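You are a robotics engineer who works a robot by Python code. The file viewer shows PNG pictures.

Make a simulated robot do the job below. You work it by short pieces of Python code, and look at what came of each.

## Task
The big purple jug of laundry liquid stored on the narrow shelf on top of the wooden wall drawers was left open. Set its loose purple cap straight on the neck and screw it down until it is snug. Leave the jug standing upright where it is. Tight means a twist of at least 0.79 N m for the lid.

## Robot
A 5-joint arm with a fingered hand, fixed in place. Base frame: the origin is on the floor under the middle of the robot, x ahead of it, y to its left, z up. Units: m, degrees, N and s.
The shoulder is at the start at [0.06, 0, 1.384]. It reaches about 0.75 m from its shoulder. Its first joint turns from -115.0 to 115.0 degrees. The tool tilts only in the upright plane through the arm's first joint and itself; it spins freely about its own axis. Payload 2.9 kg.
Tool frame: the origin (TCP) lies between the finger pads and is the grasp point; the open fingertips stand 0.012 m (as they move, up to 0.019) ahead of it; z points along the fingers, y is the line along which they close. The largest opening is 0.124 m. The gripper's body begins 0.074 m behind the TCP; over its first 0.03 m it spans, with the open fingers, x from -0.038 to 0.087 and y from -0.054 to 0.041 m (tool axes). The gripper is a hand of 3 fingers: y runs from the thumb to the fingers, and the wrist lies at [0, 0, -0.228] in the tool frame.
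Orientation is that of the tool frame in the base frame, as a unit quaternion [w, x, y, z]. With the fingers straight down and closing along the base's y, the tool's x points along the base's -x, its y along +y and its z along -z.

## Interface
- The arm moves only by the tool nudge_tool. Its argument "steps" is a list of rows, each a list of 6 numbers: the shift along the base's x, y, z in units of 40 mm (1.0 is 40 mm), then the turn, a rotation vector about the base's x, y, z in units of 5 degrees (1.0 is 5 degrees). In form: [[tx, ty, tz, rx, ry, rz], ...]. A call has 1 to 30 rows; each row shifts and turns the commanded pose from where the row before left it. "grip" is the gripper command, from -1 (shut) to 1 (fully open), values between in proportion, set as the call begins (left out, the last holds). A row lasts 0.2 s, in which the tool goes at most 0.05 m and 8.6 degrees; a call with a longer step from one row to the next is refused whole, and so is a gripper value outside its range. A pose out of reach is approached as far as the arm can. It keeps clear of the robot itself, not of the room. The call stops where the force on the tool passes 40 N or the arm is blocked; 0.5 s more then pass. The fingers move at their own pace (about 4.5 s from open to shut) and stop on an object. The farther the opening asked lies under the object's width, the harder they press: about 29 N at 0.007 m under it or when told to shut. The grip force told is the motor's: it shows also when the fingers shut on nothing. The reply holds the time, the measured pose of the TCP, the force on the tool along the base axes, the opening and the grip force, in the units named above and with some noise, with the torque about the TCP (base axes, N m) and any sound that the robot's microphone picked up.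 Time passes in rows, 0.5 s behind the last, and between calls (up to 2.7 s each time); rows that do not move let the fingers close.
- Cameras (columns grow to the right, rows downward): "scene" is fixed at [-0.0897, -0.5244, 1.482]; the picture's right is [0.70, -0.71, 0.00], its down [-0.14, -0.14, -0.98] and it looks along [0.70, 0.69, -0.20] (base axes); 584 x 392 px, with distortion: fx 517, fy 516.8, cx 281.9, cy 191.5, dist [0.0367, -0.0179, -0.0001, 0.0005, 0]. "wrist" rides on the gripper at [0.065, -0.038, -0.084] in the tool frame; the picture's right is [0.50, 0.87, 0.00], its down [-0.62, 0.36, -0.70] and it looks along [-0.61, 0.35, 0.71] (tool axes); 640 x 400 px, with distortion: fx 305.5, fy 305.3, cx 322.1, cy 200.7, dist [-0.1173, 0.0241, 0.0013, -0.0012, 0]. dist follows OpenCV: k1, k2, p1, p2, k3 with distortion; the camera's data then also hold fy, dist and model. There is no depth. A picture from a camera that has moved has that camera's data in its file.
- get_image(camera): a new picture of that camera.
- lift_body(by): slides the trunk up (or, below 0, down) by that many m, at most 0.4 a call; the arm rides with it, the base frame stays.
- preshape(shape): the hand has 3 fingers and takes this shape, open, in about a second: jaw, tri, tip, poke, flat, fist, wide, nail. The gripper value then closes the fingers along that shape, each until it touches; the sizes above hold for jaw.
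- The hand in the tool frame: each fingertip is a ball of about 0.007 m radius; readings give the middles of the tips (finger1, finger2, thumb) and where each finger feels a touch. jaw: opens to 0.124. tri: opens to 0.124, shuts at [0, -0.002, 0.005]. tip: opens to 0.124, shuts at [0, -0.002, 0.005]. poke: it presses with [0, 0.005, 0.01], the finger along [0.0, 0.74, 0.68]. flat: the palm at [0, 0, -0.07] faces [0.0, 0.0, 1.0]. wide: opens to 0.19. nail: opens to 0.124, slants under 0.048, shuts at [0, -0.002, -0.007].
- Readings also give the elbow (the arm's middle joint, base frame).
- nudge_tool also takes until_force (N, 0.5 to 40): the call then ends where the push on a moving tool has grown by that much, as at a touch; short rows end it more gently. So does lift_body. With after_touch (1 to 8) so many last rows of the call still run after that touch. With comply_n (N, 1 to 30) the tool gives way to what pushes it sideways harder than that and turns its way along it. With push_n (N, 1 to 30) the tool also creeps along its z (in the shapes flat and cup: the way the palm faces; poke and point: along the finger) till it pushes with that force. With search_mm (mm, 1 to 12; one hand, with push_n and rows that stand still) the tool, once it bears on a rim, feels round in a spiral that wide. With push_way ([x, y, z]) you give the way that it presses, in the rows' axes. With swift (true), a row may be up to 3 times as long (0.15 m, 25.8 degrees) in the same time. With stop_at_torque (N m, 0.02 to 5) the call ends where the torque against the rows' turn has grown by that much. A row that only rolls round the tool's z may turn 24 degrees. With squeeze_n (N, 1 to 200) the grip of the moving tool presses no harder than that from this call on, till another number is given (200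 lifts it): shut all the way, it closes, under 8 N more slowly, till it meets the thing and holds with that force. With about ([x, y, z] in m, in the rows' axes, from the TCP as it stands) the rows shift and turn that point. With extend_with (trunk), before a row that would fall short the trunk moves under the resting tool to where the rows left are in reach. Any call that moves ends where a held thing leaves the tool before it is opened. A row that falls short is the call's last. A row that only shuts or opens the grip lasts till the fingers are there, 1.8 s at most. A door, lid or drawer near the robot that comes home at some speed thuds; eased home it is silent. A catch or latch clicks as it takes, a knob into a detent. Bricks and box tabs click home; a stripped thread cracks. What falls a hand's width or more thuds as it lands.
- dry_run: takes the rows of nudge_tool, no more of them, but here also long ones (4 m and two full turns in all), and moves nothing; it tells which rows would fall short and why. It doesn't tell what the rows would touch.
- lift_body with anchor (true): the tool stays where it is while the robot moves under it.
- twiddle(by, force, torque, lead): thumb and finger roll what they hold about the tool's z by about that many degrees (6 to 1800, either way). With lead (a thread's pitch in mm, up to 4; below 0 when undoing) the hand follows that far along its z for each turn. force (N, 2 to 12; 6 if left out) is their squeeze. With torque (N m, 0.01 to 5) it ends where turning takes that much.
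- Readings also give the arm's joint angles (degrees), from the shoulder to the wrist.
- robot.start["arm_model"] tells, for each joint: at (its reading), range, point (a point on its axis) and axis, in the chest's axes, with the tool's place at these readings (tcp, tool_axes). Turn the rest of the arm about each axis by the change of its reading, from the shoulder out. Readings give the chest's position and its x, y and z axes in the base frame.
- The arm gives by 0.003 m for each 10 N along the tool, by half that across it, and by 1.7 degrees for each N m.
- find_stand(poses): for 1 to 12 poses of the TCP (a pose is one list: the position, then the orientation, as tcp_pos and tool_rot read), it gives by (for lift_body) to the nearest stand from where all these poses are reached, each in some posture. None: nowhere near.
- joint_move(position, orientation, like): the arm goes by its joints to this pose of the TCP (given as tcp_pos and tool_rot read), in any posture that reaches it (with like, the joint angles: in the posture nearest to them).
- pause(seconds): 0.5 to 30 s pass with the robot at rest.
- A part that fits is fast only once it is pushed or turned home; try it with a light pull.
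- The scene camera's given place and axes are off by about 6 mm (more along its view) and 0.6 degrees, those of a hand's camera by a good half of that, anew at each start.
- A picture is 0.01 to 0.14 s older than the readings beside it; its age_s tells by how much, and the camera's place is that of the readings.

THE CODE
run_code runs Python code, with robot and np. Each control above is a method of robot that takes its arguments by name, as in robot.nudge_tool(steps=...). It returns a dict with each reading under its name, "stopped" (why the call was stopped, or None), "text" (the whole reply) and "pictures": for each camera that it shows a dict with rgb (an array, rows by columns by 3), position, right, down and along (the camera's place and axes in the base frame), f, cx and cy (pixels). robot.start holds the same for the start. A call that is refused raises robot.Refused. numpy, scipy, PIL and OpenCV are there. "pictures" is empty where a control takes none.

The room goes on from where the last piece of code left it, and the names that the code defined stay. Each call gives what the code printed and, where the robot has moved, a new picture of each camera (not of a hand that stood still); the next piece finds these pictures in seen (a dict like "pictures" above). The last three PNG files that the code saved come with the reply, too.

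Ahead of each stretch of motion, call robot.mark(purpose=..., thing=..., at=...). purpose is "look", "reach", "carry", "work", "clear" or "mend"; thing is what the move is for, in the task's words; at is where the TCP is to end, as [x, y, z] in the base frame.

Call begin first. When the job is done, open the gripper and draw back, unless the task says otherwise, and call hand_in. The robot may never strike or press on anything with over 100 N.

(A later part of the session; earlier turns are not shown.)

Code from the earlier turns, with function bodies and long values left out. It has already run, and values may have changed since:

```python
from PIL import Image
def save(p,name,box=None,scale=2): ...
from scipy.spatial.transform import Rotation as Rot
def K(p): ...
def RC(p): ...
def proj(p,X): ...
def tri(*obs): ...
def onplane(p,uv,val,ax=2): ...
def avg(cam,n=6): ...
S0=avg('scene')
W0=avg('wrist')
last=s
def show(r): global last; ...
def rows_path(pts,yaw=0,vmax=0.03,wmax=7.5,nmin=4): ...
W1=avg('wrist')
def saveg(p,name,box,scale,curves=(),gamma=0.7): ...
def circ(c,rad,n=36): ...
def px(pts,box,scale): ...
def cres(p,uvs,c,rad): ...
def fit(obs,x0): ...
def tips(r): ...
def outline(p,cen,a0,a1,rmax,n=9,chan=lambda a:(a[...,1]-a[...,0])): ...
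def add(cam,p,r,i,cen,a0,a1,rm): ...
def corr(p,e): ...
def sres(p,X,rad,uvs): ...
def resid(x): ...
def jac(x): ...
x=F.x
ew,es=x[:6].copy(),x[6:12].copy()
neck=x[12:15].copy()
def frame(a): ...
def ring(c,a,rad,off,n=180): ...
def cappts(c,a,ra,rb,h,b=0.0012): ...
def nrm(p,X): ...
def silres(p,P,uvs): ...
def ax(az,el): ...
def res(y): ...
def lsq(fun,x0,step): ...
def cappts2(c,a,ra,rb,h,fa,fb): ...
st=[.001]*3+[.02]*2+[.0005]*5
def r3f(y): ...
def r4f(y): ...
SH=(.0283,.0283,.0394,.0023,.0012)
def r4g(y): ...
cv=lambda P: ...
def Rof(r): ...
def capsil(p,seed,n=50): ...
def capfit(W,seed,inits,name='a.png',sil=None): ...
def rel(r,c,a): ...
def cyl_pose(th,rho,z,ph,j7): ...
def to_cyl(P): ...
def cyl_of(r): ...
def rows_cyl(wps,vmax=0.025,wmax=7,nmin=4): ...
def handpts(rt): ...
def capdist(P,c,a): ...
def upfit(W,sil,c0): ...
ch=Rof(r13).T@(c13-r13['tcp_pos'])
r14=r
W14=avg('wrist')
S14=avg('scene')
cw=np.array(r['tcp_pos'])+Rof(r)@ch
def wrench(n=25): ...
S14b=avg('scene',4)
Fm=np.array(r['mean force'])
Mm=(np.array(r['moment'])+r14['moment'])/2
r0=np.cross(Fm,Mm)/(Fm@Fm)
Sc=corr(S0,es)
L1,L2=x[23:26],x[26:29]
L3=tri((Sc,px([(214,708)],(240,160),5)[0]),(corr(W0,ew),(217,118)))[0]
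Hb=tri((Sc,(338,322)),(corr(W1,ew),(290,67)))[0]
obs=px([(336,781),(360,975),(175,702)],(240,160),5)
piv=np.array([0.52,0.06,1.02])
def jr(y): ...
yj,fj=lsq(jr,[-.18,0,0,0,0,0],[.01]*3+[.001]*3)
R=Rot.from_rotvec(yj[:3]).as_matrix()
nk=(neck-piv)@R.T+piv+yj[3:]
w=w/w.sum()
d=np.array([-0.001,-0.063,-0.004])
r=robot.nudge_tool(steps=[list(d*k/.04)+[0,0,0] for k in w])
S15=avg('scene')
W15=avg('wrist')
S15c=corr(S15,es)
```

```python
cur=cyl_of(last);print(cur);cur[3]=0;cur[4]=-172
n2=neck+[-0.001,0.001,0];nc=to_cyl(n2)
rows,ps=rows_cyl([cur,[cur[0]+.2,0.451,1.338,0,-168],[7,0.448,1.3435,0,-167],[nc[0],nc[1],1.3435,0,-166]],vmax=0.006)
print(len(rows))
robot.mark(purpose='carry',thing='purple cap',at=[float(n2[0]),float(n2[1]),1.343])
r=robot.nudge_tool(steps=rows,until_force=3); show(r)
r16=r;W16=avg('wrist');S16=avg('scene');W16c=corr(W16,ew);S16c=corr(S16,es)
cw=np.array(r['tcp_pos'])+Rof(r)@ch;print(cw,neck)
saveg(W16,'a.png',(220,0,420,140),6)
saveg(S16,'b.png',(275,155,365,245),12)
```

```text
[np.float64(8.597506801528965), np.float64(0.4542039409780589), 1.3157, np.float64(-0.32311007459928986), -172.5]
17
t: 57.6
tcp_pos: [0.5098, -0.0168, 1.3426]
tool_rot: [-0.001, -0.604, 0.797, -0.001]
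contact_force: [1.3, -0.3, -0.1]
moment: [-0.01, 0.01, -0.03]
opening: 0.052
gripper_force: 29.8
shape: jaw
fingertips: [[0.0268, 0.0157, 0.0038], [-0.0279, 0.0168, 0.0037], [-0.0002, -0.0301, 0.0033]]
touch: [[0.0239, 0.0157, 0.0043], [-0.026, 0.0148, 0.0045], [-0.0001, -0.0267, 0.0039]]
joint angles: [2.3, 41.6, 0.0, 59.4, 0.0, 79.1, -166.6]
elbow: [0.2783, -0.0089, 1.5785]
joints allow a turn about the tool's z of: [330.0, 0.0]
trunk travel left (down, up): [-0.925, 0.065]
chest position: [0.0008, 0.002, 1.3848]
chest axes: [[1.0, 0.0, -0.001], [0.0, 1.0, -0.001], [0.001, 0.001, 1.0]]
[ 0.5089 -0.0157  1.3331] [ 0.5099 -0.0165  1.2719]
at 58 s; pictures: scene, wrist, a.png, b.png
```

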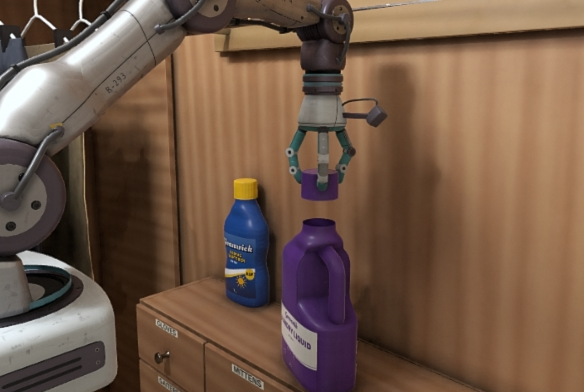

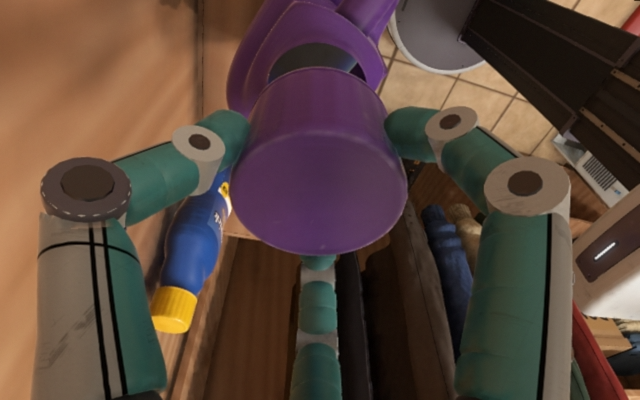

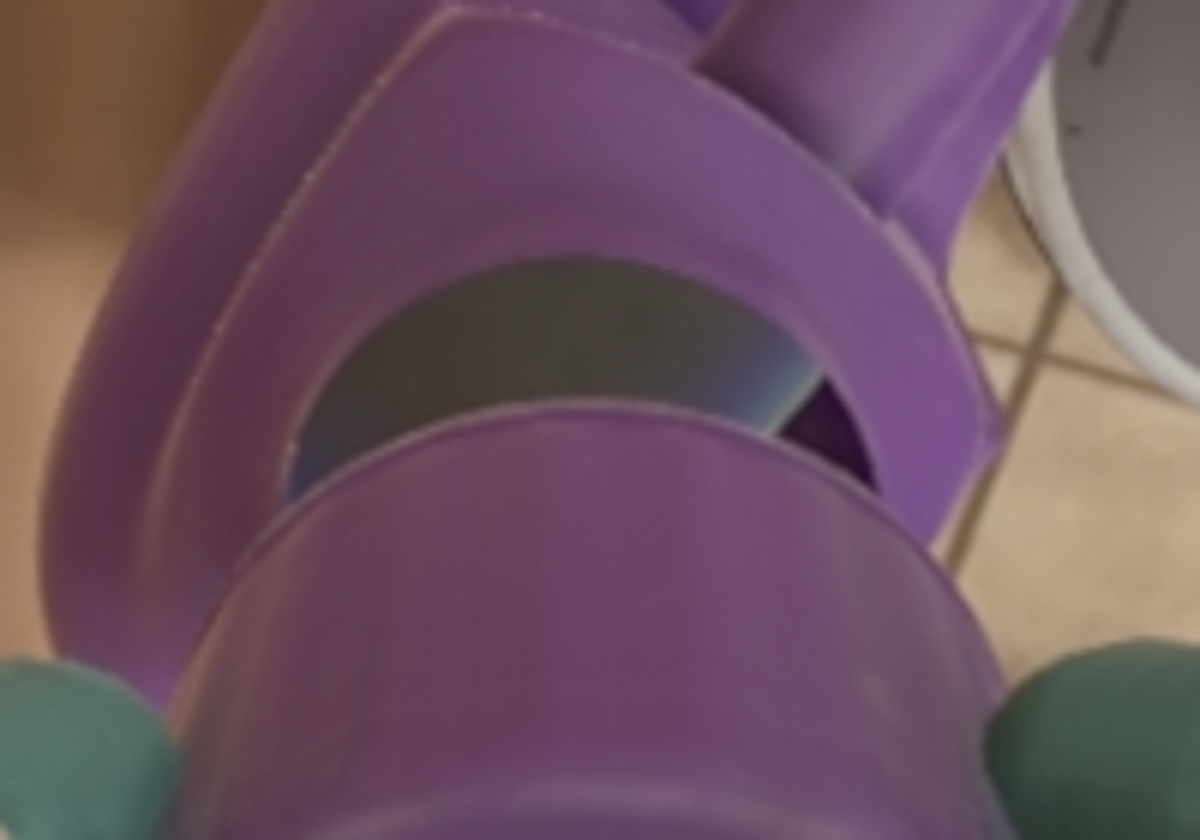

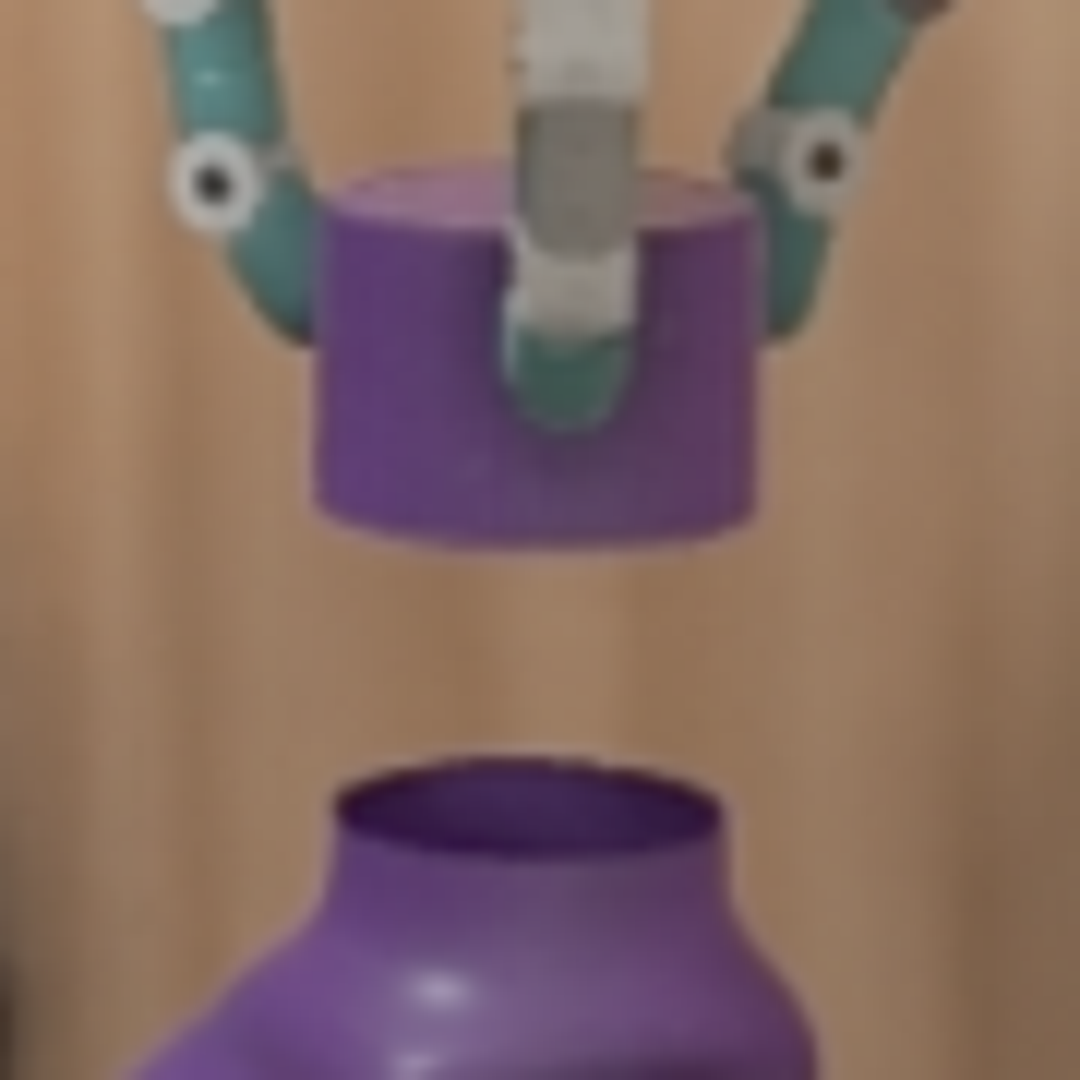

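```python
nW=px([(287,480),(303,420),(345,358),(410,303),(490,267),(580,254),(670,265),(750,300),(820,365),(862,430),(880,485)],(220,0),6)
cW=px([(175,715),(230,580),(300,500),(400,438),(500,405),(595,396),(690,408),(780,436),(880,497),(950,580),(1000,680)],(220,0),6)
nS=px([(331,806),(380,775),(460,759),(530,757),(620,766),(690,787),(725,815),(690,841),(610,857),(530,860),(450,854),(370,835)],(275,155),12)
cS=px([(315,400),(313,490),(345,523),(430,545),(530,552),(630,550),(720,535),(758,500),(760,400),(400,170),(480,160),(690,172)],(275,155),12)
yn,f=lsq(lambda y:np.r_[cres(W16c,nW,y,.026),2*cres(S16c,nS,y,.026)],neck,[.001]*3);print('neck',yn,np.round(f,1))
print('neck W only',lsq(lambda y:cres(W16c,nW,[y[0],y[1],neck[2]],y[2]),[neck[0],neck[1],.026],[.001]*3)[0])
yc,f=lsq(lambda y:np.r_[silres(W16c,cappts2(y[:3],[y[3],y[4],1],*SH),cW),2*silres(S16c,cappts2(y[:3],[y[3],y[4],1],*SH),cS)],list(cw)+[0,0],st[:5]);print('cap',yc[:3],np.degrees(yc[3:]),np.round(f,1))
yc,f=lsq(lambda y:np.r_[silres(W16c,cappts2(y[:3],[0,0,1],*SH),cW),2*silres(S16c,cappts2(y[:3],[0,0,1],*SH),cS)],list(cw),st[:3]);print('cap level',yc,np.round(f,1))
print('offset',yn-yc)
```

```text
neck [ 0.5078 -0.0135  1.2725] [-1.1 -0.3 -0.4 -0.4 -0.3 -0.2  0.2  0.2 -0.4 -0.4 -0.5 -2.3 -1.2 -0.3
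 -0.1 -0.1 -0.3  1.2  0.5  0.3  0.1 -0.2 -0.8]
neck W only [ 0.5078 -0.0137  0.0256]
cap [ 0.5067 -0.0162  1.3332] [-1.0636 -2.1399] [-1.7 -0.7 -0.1  0.   0.3  0.3  0.   0.1  0.  -0.9 -0.9 -0.7 -0.6  0.
  0.  -0.4 -0.2  0.4  1.   0.7 -0.7 -0.1  0.7]
cap level [ 0.507  -0.0157  1.333 ] [-1.8 -0.8 -0.3 -0.1  0.3  0.5  0.2  0.2  0.  -1.2 -1.1 -0.9 -0.7 -0.1
  0.6  0.6  0.8  1.   0.9  0.8  0.6  1.3  1.4]
offset [ 0.0009  0.0022 -0.0604]
at 58 s; pictures: none, as the robot has not moved
```

```python
robot.mark(purpose='carry',thing='purple cap',at=[0.510,-0.0146,1.31])
rows=[[0.0002/.04,0.0011/.04,-0.002/.04,0,0,0]]*2+[[0,0,-0.002/.04,0,0,0]]*20
r=robot.nudge_tool(steps=rows,until_force=4); show(r)
r17=r;S17=avg('scene',4)
saveg(S17,'b.png',(275,155,365,245),12)
```

```text
t: 62.5
tcp_pos: [0.5093, -0.0155, 1.2988]
tool_rot: [-0.001, -0.604, 0.797, -0.001]
contact_force: [1.2, -0.4, -1.7]
moment: [0.01, -0.03, -0.04]
opening: 0.052
gripper_force: 28.6
shape: jaw
fingertips: [[0.0268, 0.0157, 0.0038], [-0.0279, 0.0168, 0.0037], [-0.0002, -0.0301, 0.0033]]
touch: [[0.0246, 0.0147, 0.004], [-0.0249, 0.0151, 0.0045], [-0.0019, -0.0278, 0.0041]]
joint angles: [2.0, 42.8, 0.0, 68.0, 0.0, 69.2, -166.3]
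elbow: [0.2868, -0.0075, 1.5772]
joints allow a turn about the tool's z of: [330.0, 0.0]
trunk travel left (down, up): [-0.925, 0.065]
chest position: [0.0012, 0.0008, 1.3841]
chest axes: [[1.0, -0.0001, -0.0017], [0.0001, 1.0, -0.0007], [0.0017, 0.0007, 1.0]]
at 62 s; pictures: scene, wrist, b.png
```

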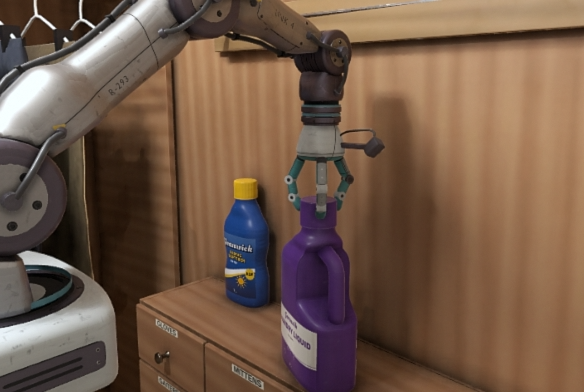

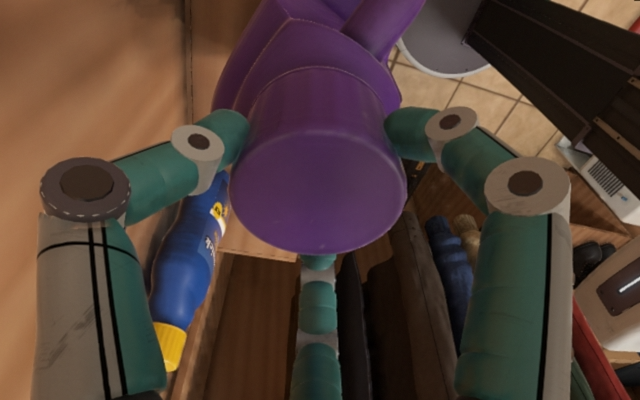

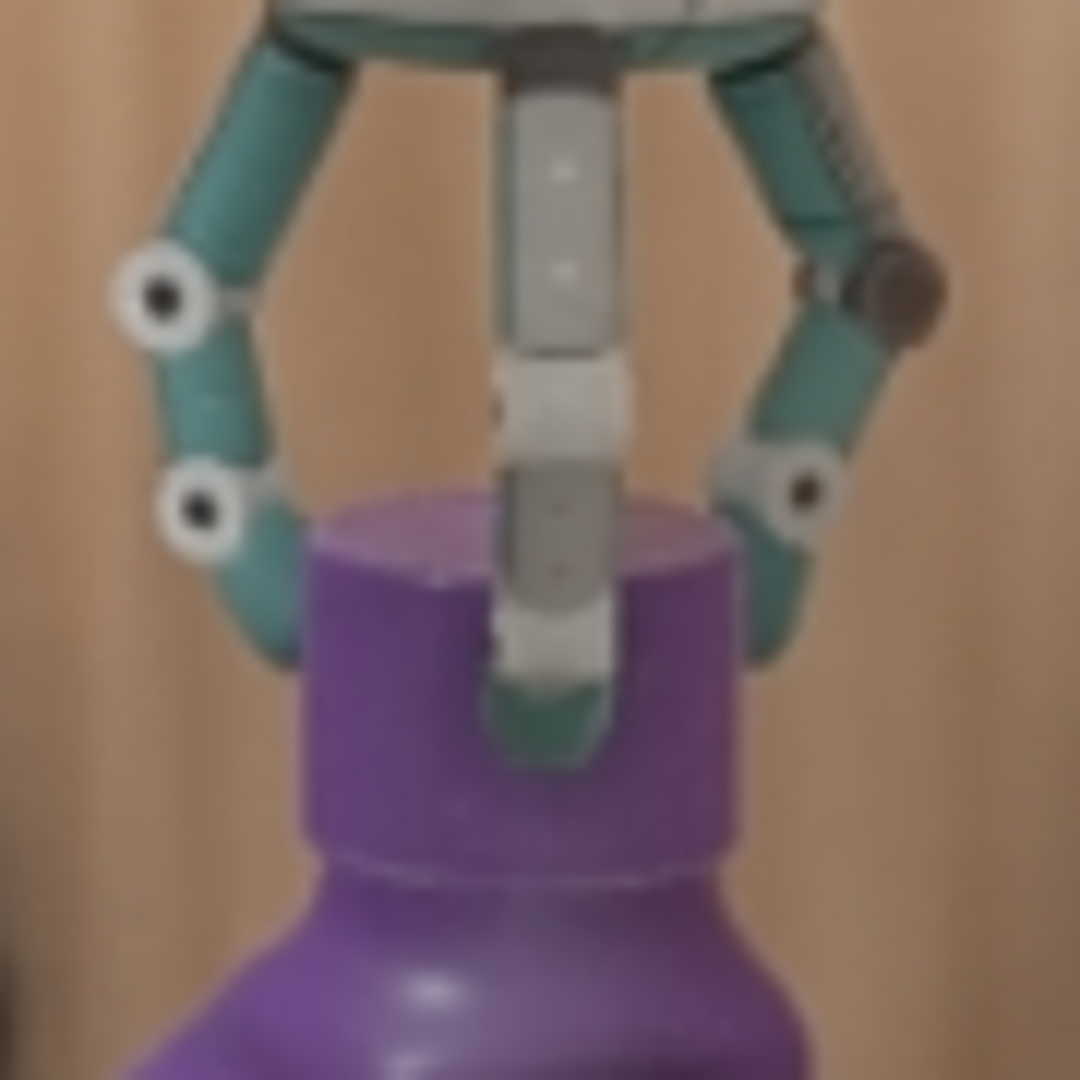

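```python
robot.mark(purpose='carry',thing='purple cap',at=[0.509,-0.015,1.294])
r=robot.nudge_tool(steps=[[0,0,-0.001/.04,0,0,0]]*12,until_force=5); show(r)
r18=r;S18=avg('scene',4)
saveg(S18,'b.png',(275,155,365,245),12)
```

```text
t: 64.0
tcp_pos: [0.5094, -0.0163, 1.2983]
tool_rot: [-0.001, -0.604, 0.797, -0.001]
contact_force: [0.6, 0.0, -0.4]
moment: [0.01, -0.02, 0.03]
opening: 0.0521
gripper_force: 28.9
shape: jaw
fingertips: [[0.0268, 0.0157, 0.0038], [-0.0279, 0.0168, 0.0037], [-0.0002, -0.0301, 0.0033]]
touch: [[0.0241, 0.0152, 0.0036], [-0.0243, 0.0152, 0.004], [-0.0011, -0.0281, 0.0044]]
joint angles: [2.2, 43.3, 0.0, 67.2, 0.0, 69.6, -166.4]
elbow: [0.2842, -0.0073, 1.5767]
joints allow a turn about the tool's z of: [330.0, 0.0]
trunk travel left (down, up): [-0.925, 0.065]
chest position: [0.0012, 0.0015, 1.3842]
chest axes: [[1.0, 0.0, -0.0011], [0.0, 1.0, -0.0011], [0.0011, 0.0011, 1.0]]
stopped in row 5: the force on the tool changed by as much as was asked; the commanded pose now lies on the row's line, as far along as the tool got
at 64 s; pictures: scene, wrist, b.png
```

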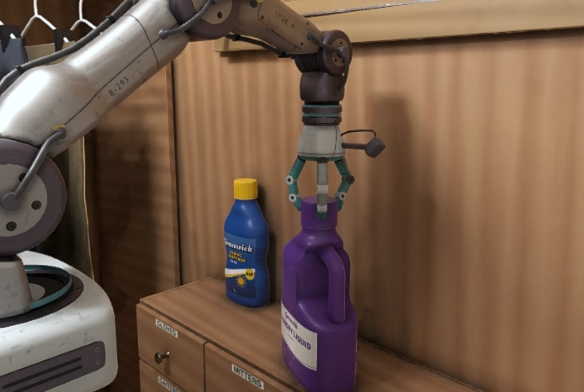

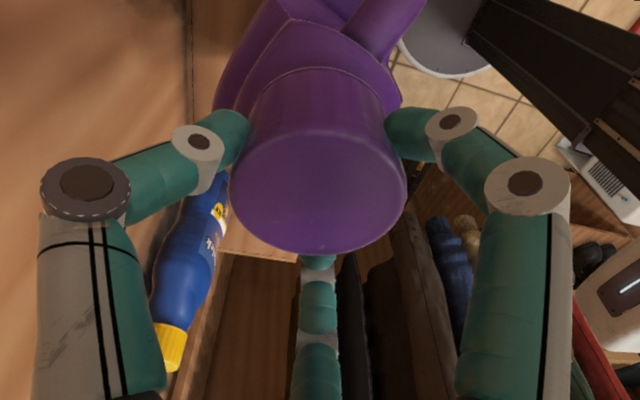

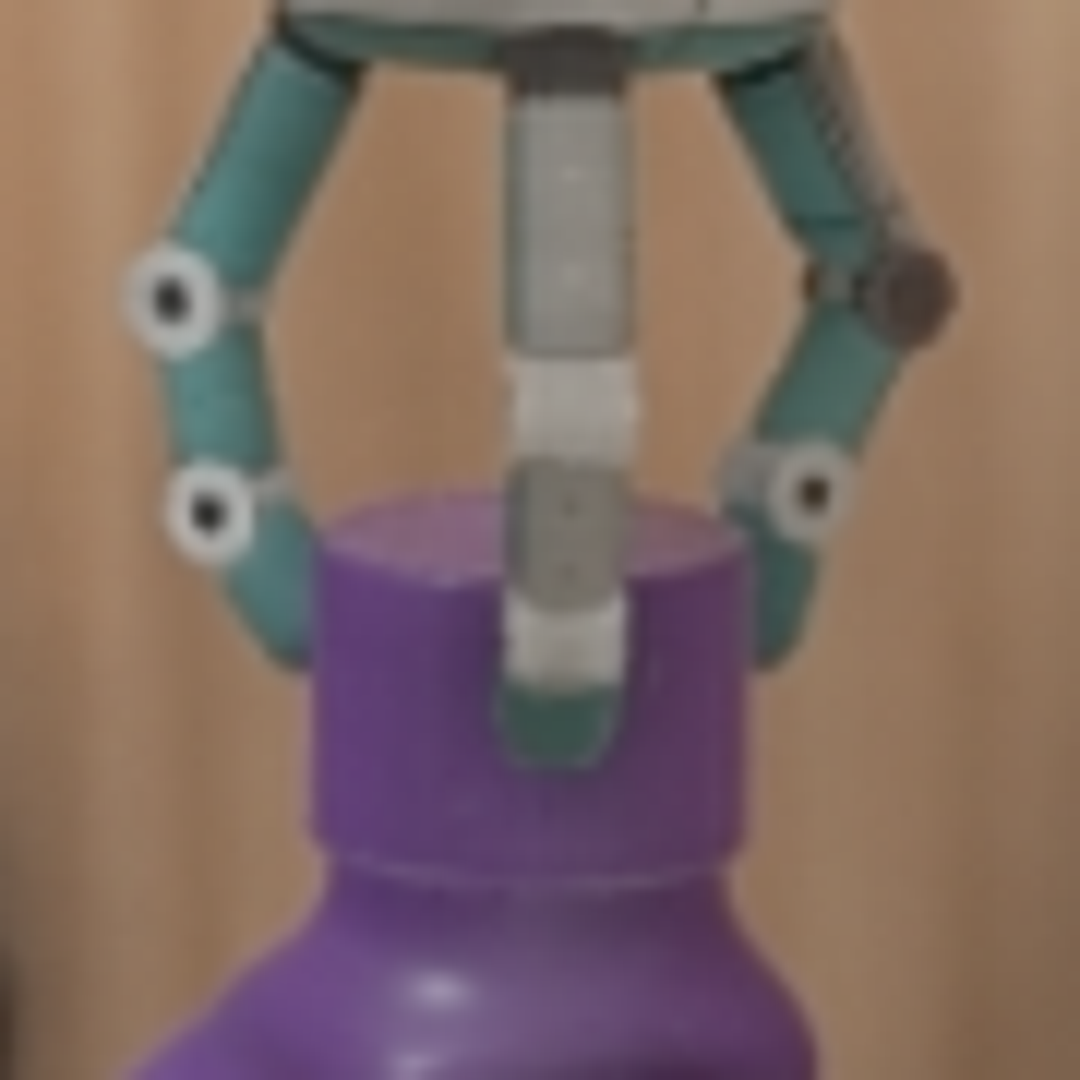

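```python
robot.mark(purpose='work',thing='purple cap',at=[0.509,-0.015,1.295])
rows=[[-0.0001/.04,0.0002/.04,0,0,0,-v/5] for v in (4,7,8,8,8,8)]+[[0,0,0,0,0,-8.4/5]]*24
r=robot.nudge_tool(steps=rows,push_n=8,stop_at_torque=0.35); show(r)
r19=r;S19=avg('scene',4);W19=avg('wrist',4)
def jugcheck(S):
    box=(240,160,400,392)
    ims=[]
    for p in (S15,S):
        a=(255*(np.asarray(p['rgb'],float)/255)**.7).astype(np.uint8);im=Image.fromarray(a).crop(box);ims.append(np.array(im.resize((im.width*4,im.height*4),Image.BICUBIC)))
    Image.fromarray(np.hstack(ims)).save('b.png')
jugcheck(S19);saveg(W19,'a.png',(190,50,450,280),4)
```

```text
t: 70.5
tcp_pos: [0.5087, -0.0141, 1.2952]
tool_rot: [0.001, 0.996, 0.086, 0.002]
contact_force: [1.3, 0.0, 6.8]
moment: [0.03, 0.04, 0.08]
opening: 0.0522
gripper_force: 28.8
shape: jaw
fingertips: [[0.0268, 0.0157, 0.0038], [-0.0279, 0.0168, 0.0037], [-0.0002, -0.0301, 0.0033]]
touch: [[0.0235, 0.016, 0.0042], [-0.0255, 0.0146, 0.0046], [-0.0013, -0.0279, 0.0034]]
joint angles: [2.0, 43.0, 0.0, 68.6, 0.0, 68.1, 78.2]
elbow: [0.2847, -0.011, 1.5777]
joints allow a turn about the tool's z of: [90.0, -250.0]
trunk travel left (down, up): [-0.925, 0.065]
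chest position: [0.0007, 0.0016, 1.3843]
chest axes: [[1.0, -0.0001, -0.0007], [0.0001, 1.0, -0.0012], [0.0007, 0.0012, 1.0]]
at 70 s; pictures: scene, wrist, b.png, a.png
```

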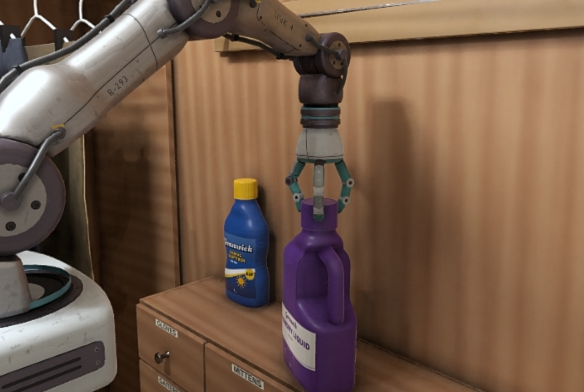

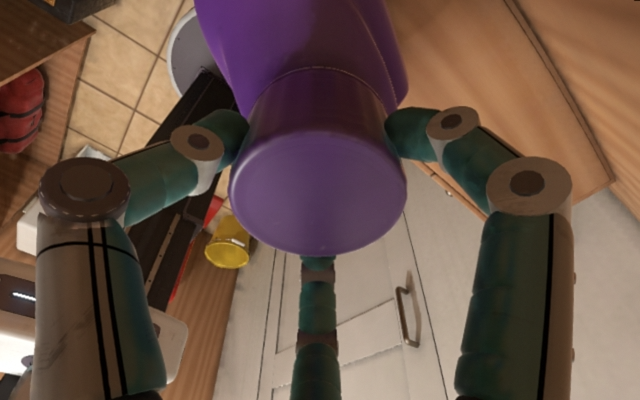

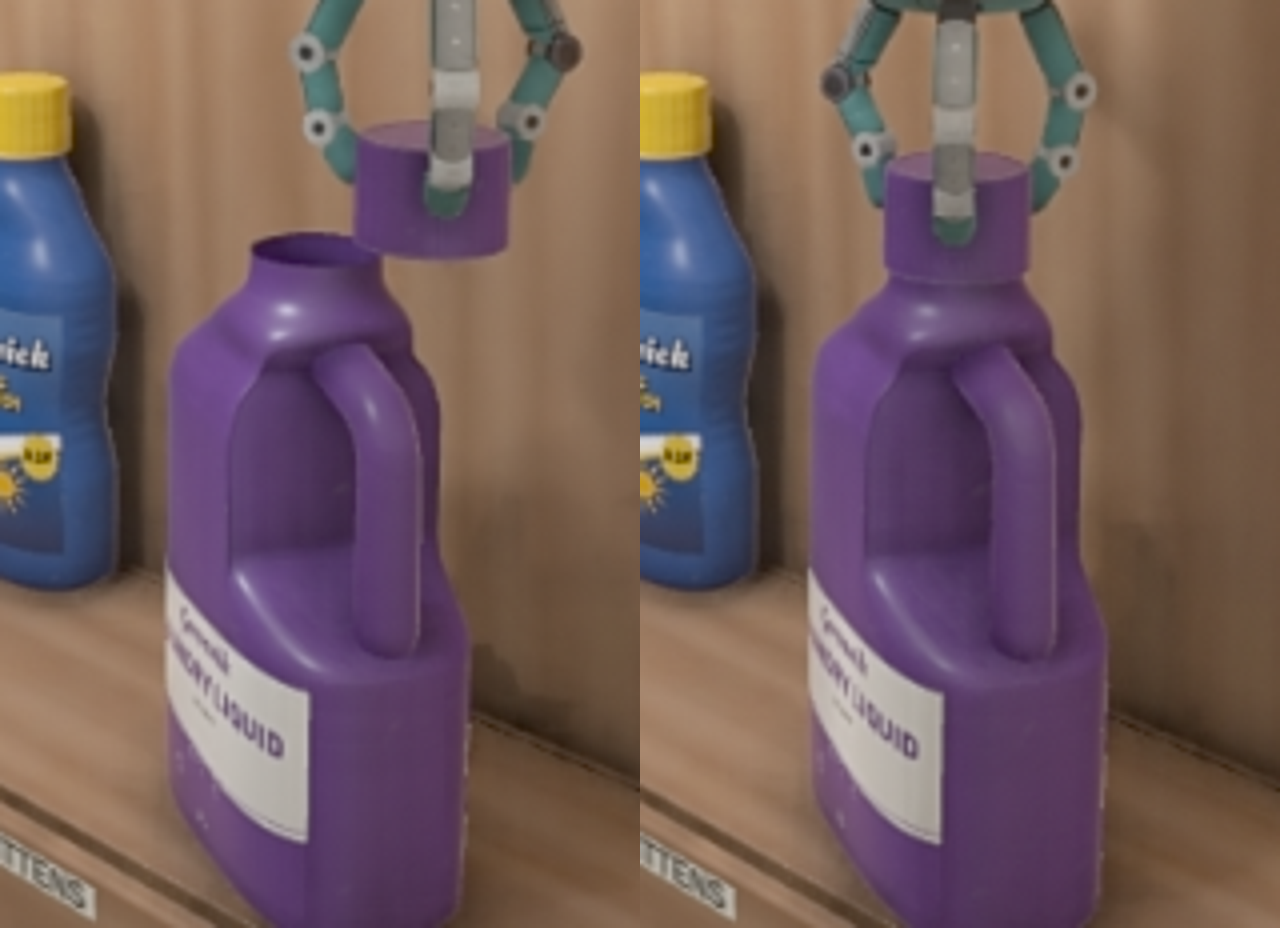

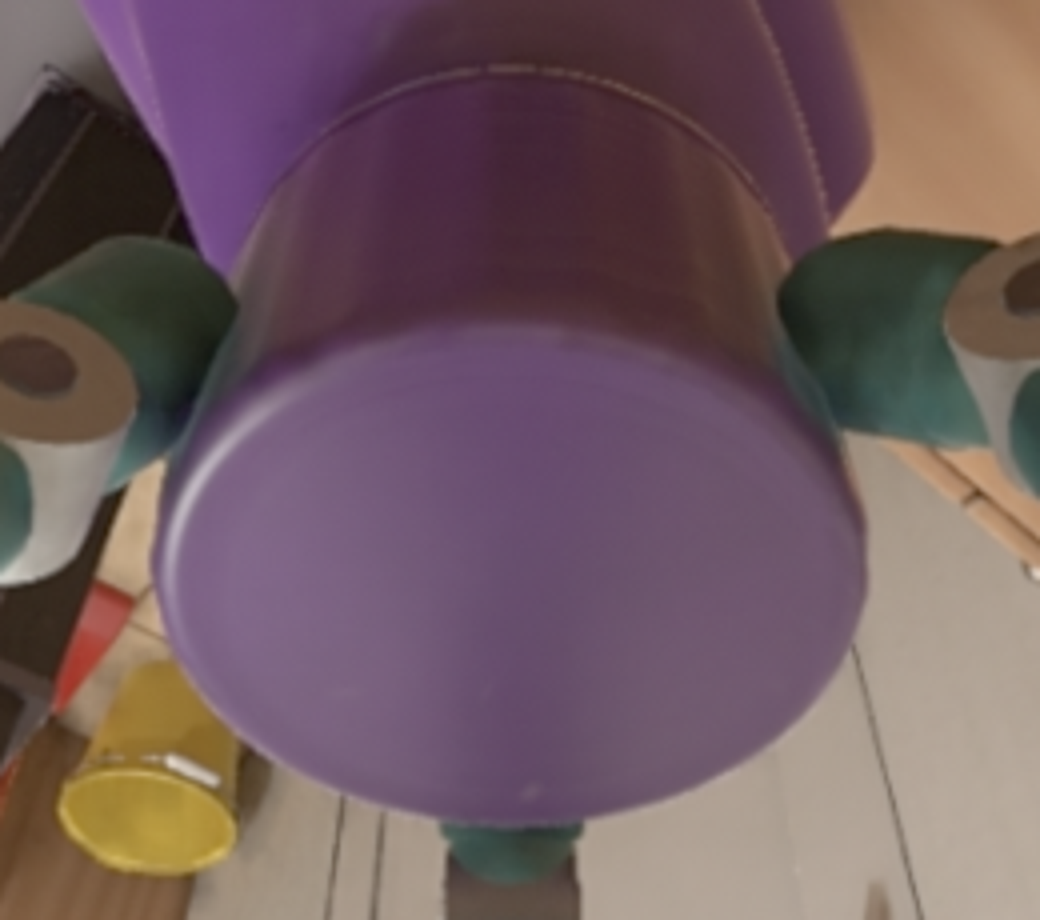

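```python
robot.mark(purpose='work',thing='purple cap',at=[0.509,-0.014,1.294])
r=robot.nudge_tool(steps=[[0,0,0,0,0,-5.5/5]]*16,push_n=14,stop_at_torque=0.35); show(r)
r20=r;S20=avg('scene',4);W20=avg('wrist',4)
jugcheck(S20);saveg(W20,'a.png',(190,50,450,280),4)
```

```text
t: 72.1
tcp_pos: [0.5068, -0.0141, 1.2945]
tool_rot: [0.001, 0.998, -0.07, 0.001]
contact_force: [-2.2, 1.3, 3.6]
moment: [0.02, 0.05, -0.06]
opening: 0.0522
gripper_force: 28.3
shape: jaw
fingertips: [[0.0268, 0.0157, 0.0038], [-0.0279, 0.0168, 0.0037], [-0.0002, -0.0301, 0.0033]]
touch: [[0.0238, 0.0157, 0.0035], [-0.0238, 0.0148, 0.004], [-0.0011, -0.0276, 0.0036]]
joint angles: [2.1, 42.8, 0.0, 69.1, 0.0, 68.0, 95.9]
elbow: [0.2802, -0.0126, 1.5778]
joints allow a turn about the tool's z of: [70.0, -260.0]
trunk travel left (down, up): [-0.925, 0.065]
chest position: [0.0004, 0.0008, 1.3842]
chest axes: [[1.0, -0.0001, -0.0004], [0.0001, 1.0, -0.0011], [0.0004, 0.0011, 1.0]]
stopped in row 4: the torque grew by the amount asked; the commanded pose is now the measured one
at 72 s; pictures: scene, wrist, b.png, a.png
```

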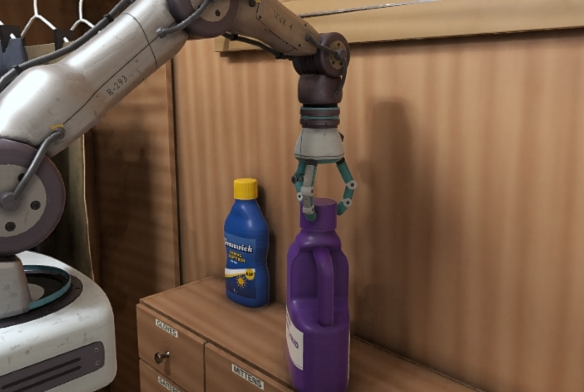

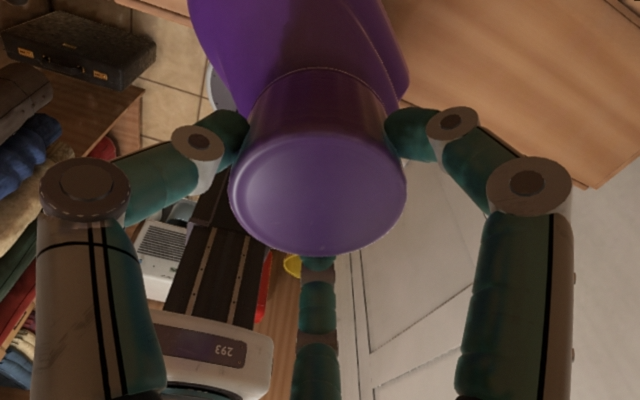

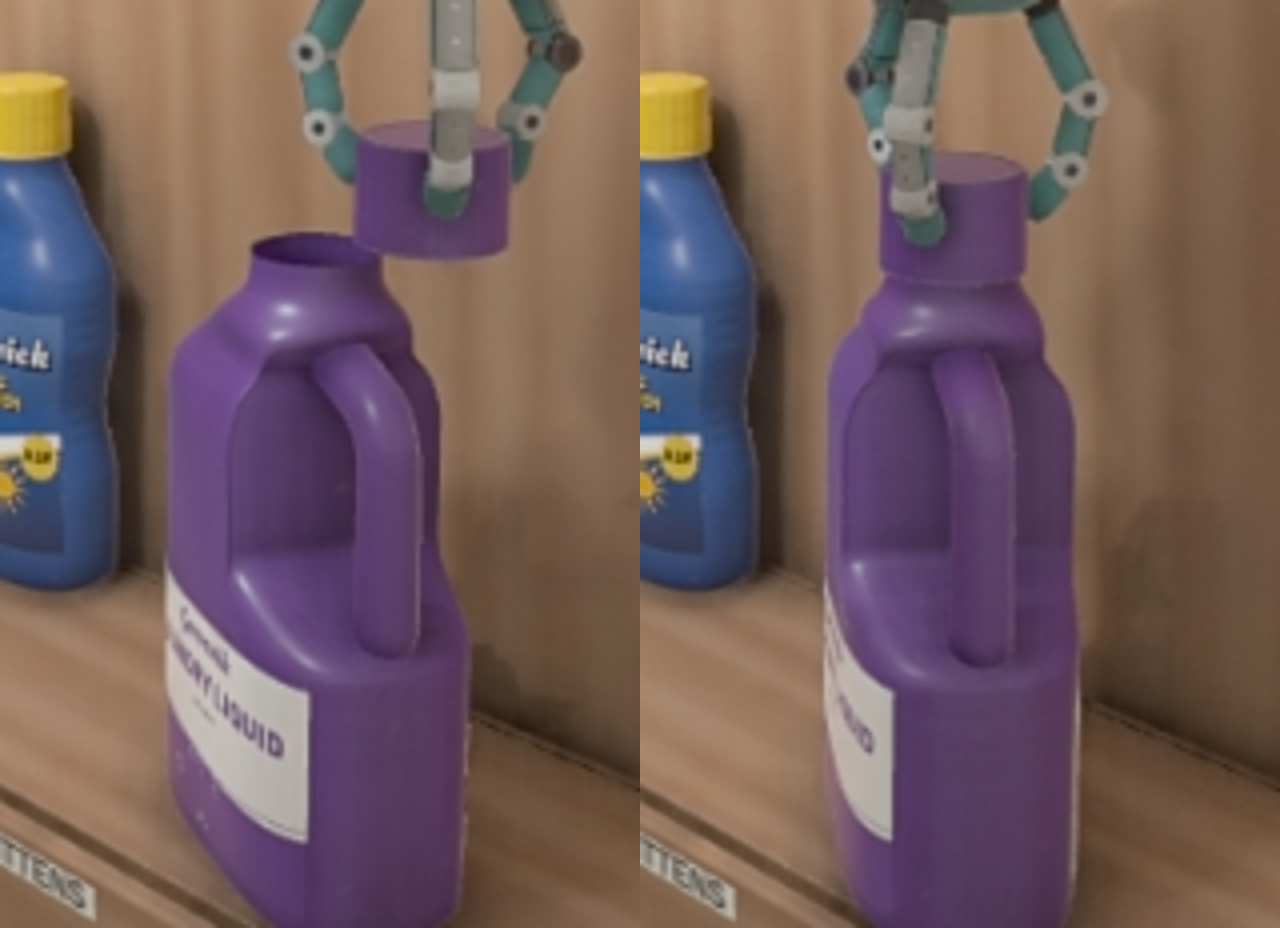

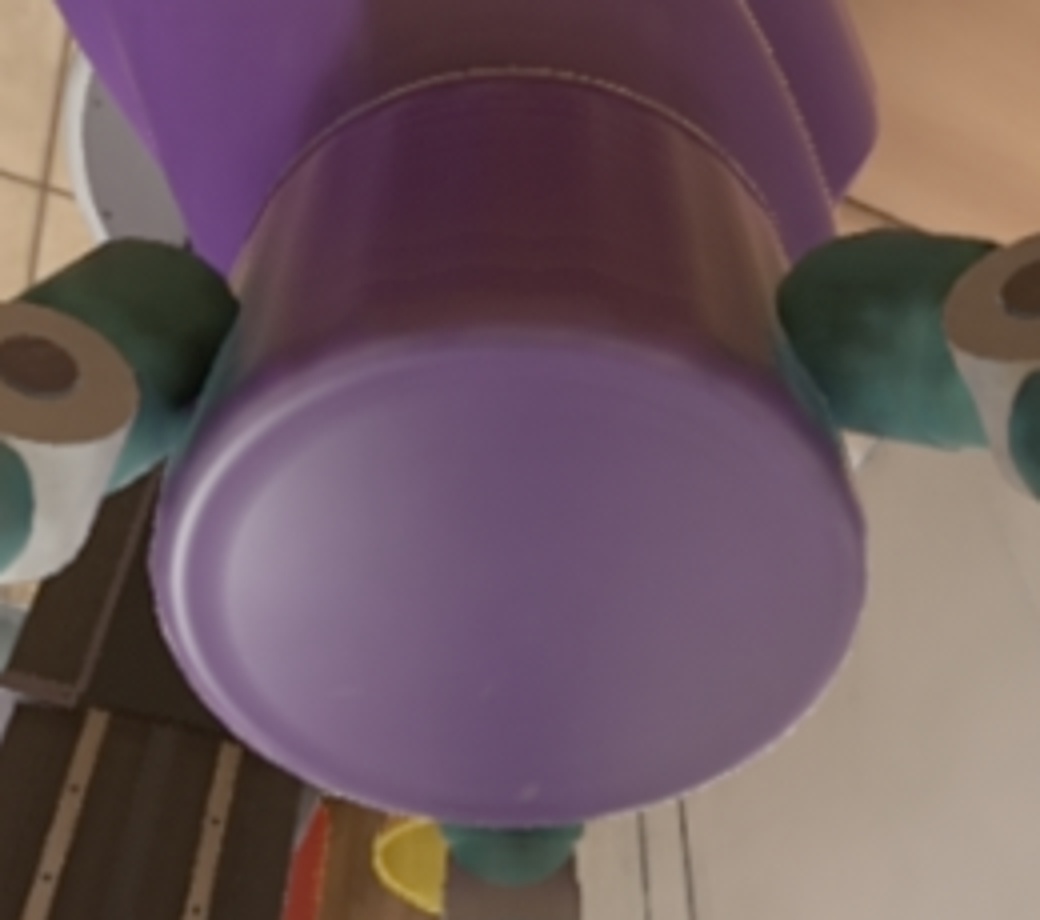

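```python
def strip(ps,box=(275,300,365,392),sc=6,name='a.png'):
    ims=[]
    for p in ps:
        a=(255*(np.asarray(p['rgb'],float)/255)**.7).astype(np.uint8);im=Image.fromarray(a).crop(box);ims.append(np.array(im.resize((im.width*sc,im.height*sc),Image.BICUBIC)))
    Image.fromarray(np.hstack(ims)).save(name)
def label_edge(S):
    g=np.asarray(S['rgb'],float)[358:366,285:335,1].mean(0);d=-np.diff(g);i=np.argmax(d);w=np.clip(d[i-2:i+3],0,None)
    return 285+.5+(np.arange(i-2,i+3)*w).sum()/w.sum()
def jug_yaw(S,nk):
    u=label_edge(S);P=L2+[0,0,.015]
    us=[proj(Sc,Rot.from_euler('z',a,degrees=True).apply(P-neck)+[nk[0],nk[1],neck[2]])[0,0] for a in np.arange(-35,15,.5)]
    return round(float(np.interp(u,us,np.arange(-35,15,.5))),1)
print(jug_yaw(S0,neck),jug_yaw(S16,yn),jug_yaw(S19,[.5078,-.0137]),jug_yaw(S20,[.506,-.0137]))
strip([S0,S19,S20],sc=5)
```

```text
0.3 1.4 -0.5 -13.2
at 72 s; pictures: a.png
```

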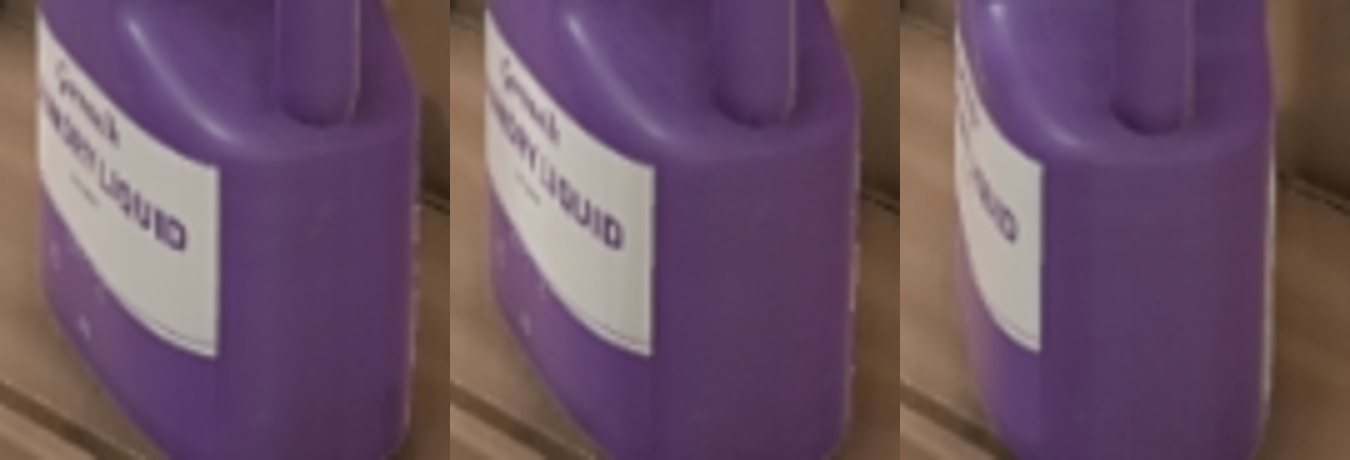

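```python
robot.mark(purpose='work',thing='purple cap',at=[0.507,-0.014,1.293])
r=robot.nudge_tool(steps=[[0]*6]*6+[[0,0,0,0,0,-0.8/5]]*7,push_n=30,stop_at_torque=1.1); show(r)
r21=r;S21=avg('scene',4);W21=avg('wrist',4)
print(jug_yaw(S21,np.array(r['tcp_pos'])+[-.0008,.0004,0]))
jugcheck(S21);saveg(W21,'a.png',(190,50,450,280),4)
```

```text
t: 75.6
tcp_pos: [0.5064, -0.0148, 1.2914]
tool_rot: [-0.001, 0.994, -0.107, 0.006]
contact_force: [1.6, -0.3, 30.1]
moment: [-0.01, 0.08, 0.64]
opening: 0.0529
gripper_force: 28.9
shape: jaw
fingertips: [[0.0268, 0.0157, 0.0038], [-0.0279, 0.0163, 0.0026], [0.0003, -0.03, 0.0031]]
touch: [[0.0234, 0.0152, 0.0051], [-0.0253, 0.0153, 0.0027], [0.0005, -0.0266, 0.0031]]
joint angles: [2.0, 43.2, 0.0, 69.1, 0.0, 67.1, 100.4]
elbow: [0.2854, -0.0073, 1.5753]
joints allow a turn about the tool's z of: [70.0, -270.0]
trunk travel left (down, up): [-0.925, 0.065]
chest position: [-0.0032, 0.0017, 1.3837]
chest axes: [[1.0, -0.0001, 0.0018], [0.0001, 1.0, -0.001], [-0.0018, 0.001, 1.0]]
-13.6
at 76 s; pictures: scene, wrist, b.png, a.png
```

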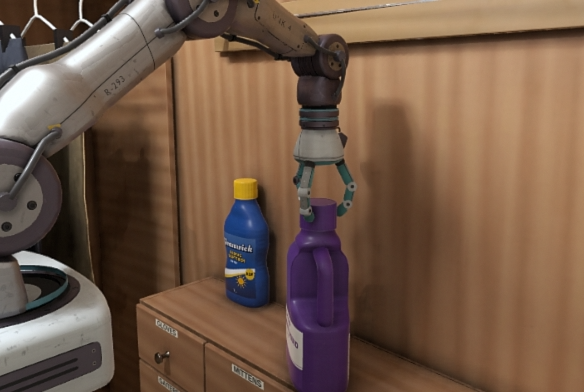

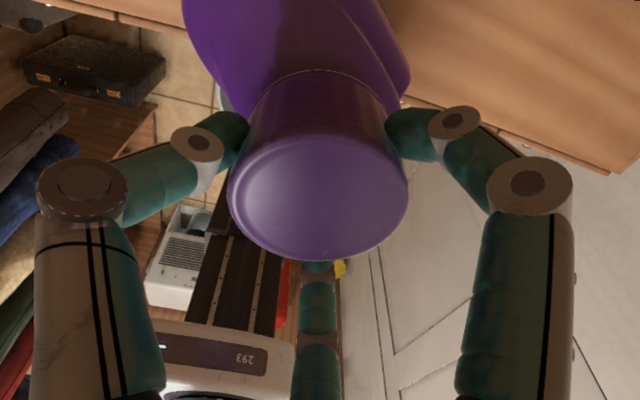

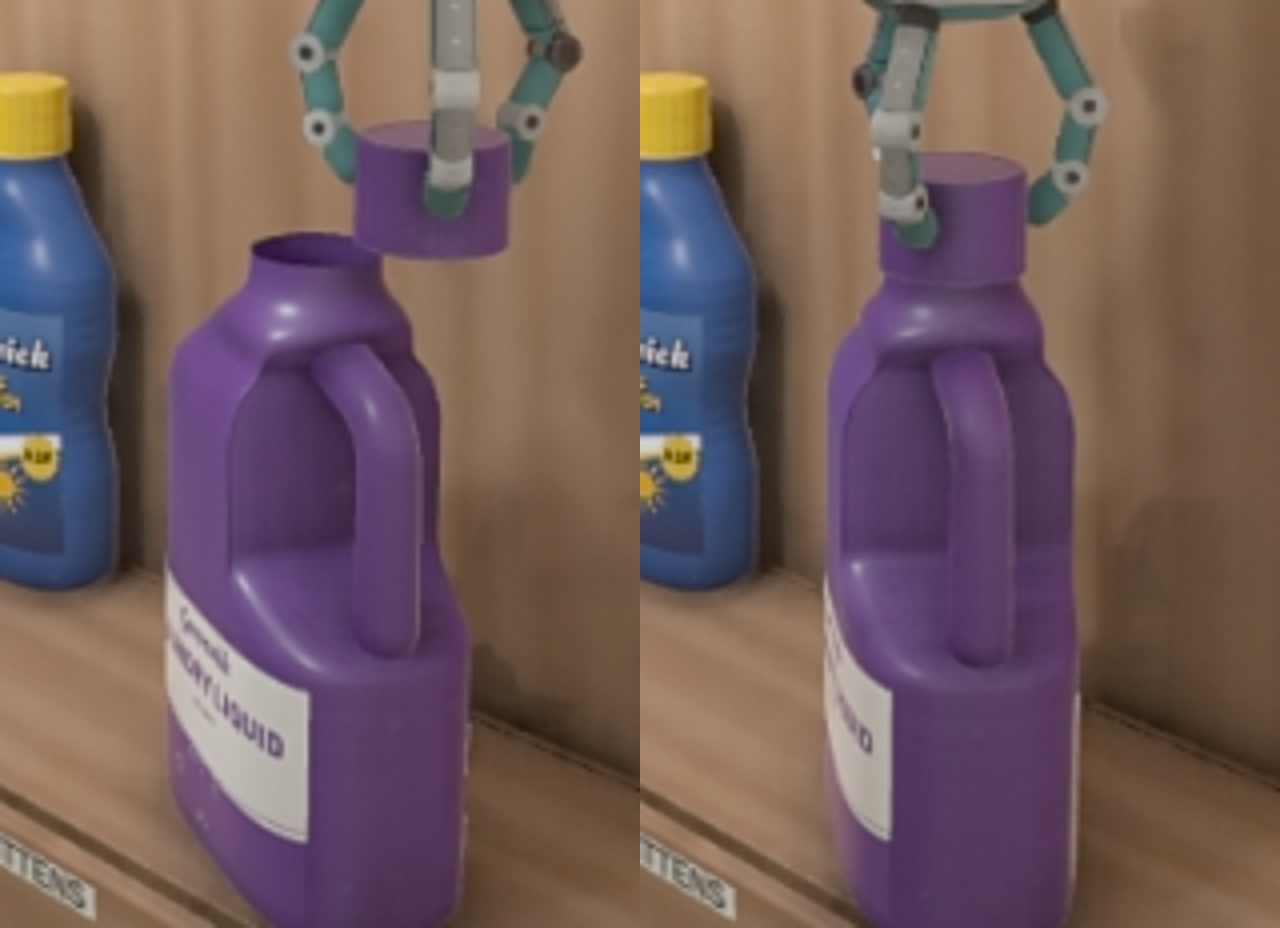

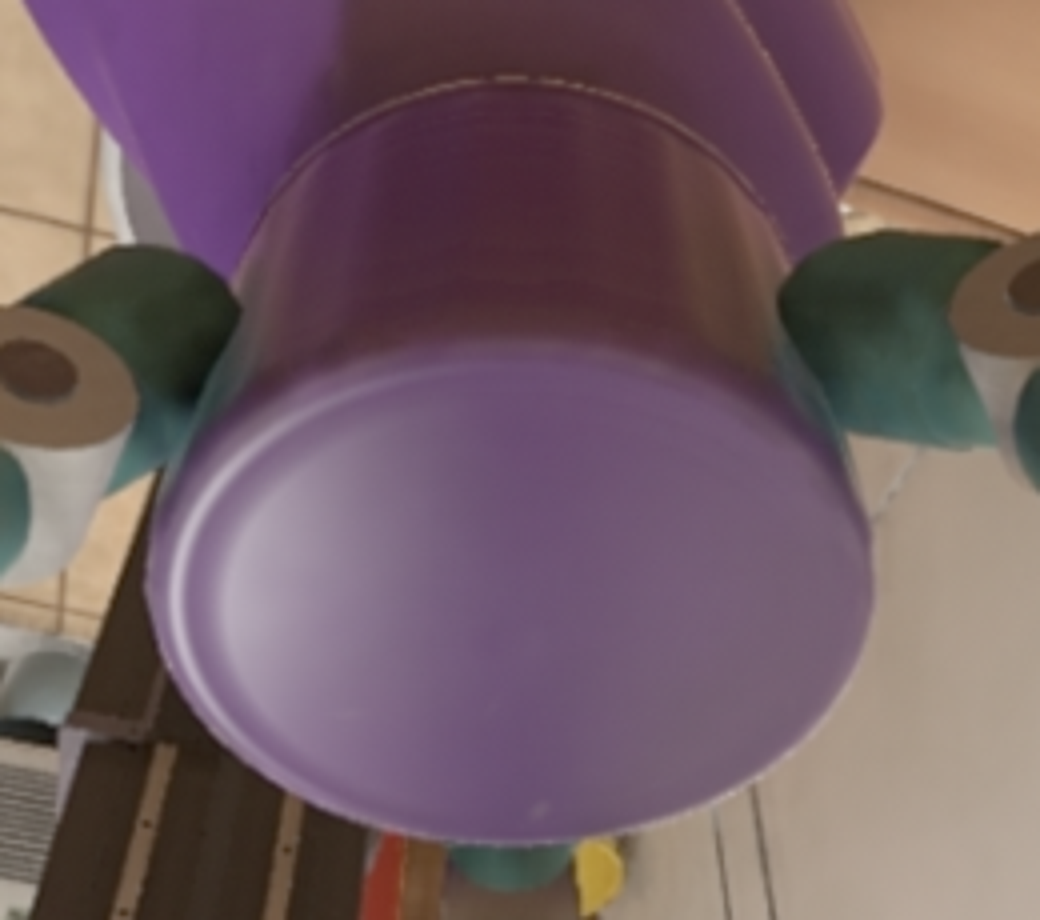

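```python
r=robot.nudge_tool(steps=[[0,0,0,0,0,-0.9/5]]*7,push_n=30,stop_at_torque=0.5); show(r)
r22=r;S22=avg('scene',4);W22=avg('wrist',4)
print(jug_yaw(S22,np.array(r['tcp_pos'])+[-.0008,.0004,0]))
jugcheck(S22);saveg(W22,'a.png',(190,50,450,280),4)
```

```text
t: 77.3
tcp_pos: [0.5063, -0.0154, 1.2936]
tool_rot: [-0.001, 0.987, -0.161, 0.005]
contact_force: [1.0, 0.4, 29.3]
moment: [-0.05, 0.1, 0.74]
opening: 0.0529
gripper_force: 29.4
shape: jaw
fingertips: [[0.0268, 0.0157, 0.0038], [-0.0279, 0.0163, 0.0026], [0.0003, -0.03, 0.0031]]
touch: [[0.0233, 0.0148, 0.0033], [-0.0261, 0.0154, 0.0028], [0.0001, -0.0266, 0.0033]]
joint angles: [2.0, 43.3, 0.0, 69.2, 0.0, 67.1, 106.4]
elbow: [0.2854, -0.0073, 1.5753]
joints allow a turn about the tool's z of: [60.0, -280.0]
trunk travel left (down, up): [-0.925, 0.065]
chest position: [-0.0041, 0.0015, 1.3837]
chest axes: [[1.0, 0.0, 0.0023], [0.0, 1.0, -0.001], [-0.0023, 0.001, 1.0]]
-17.6
at 77 s; pictures: scene, wrist, b.png, a.png
```

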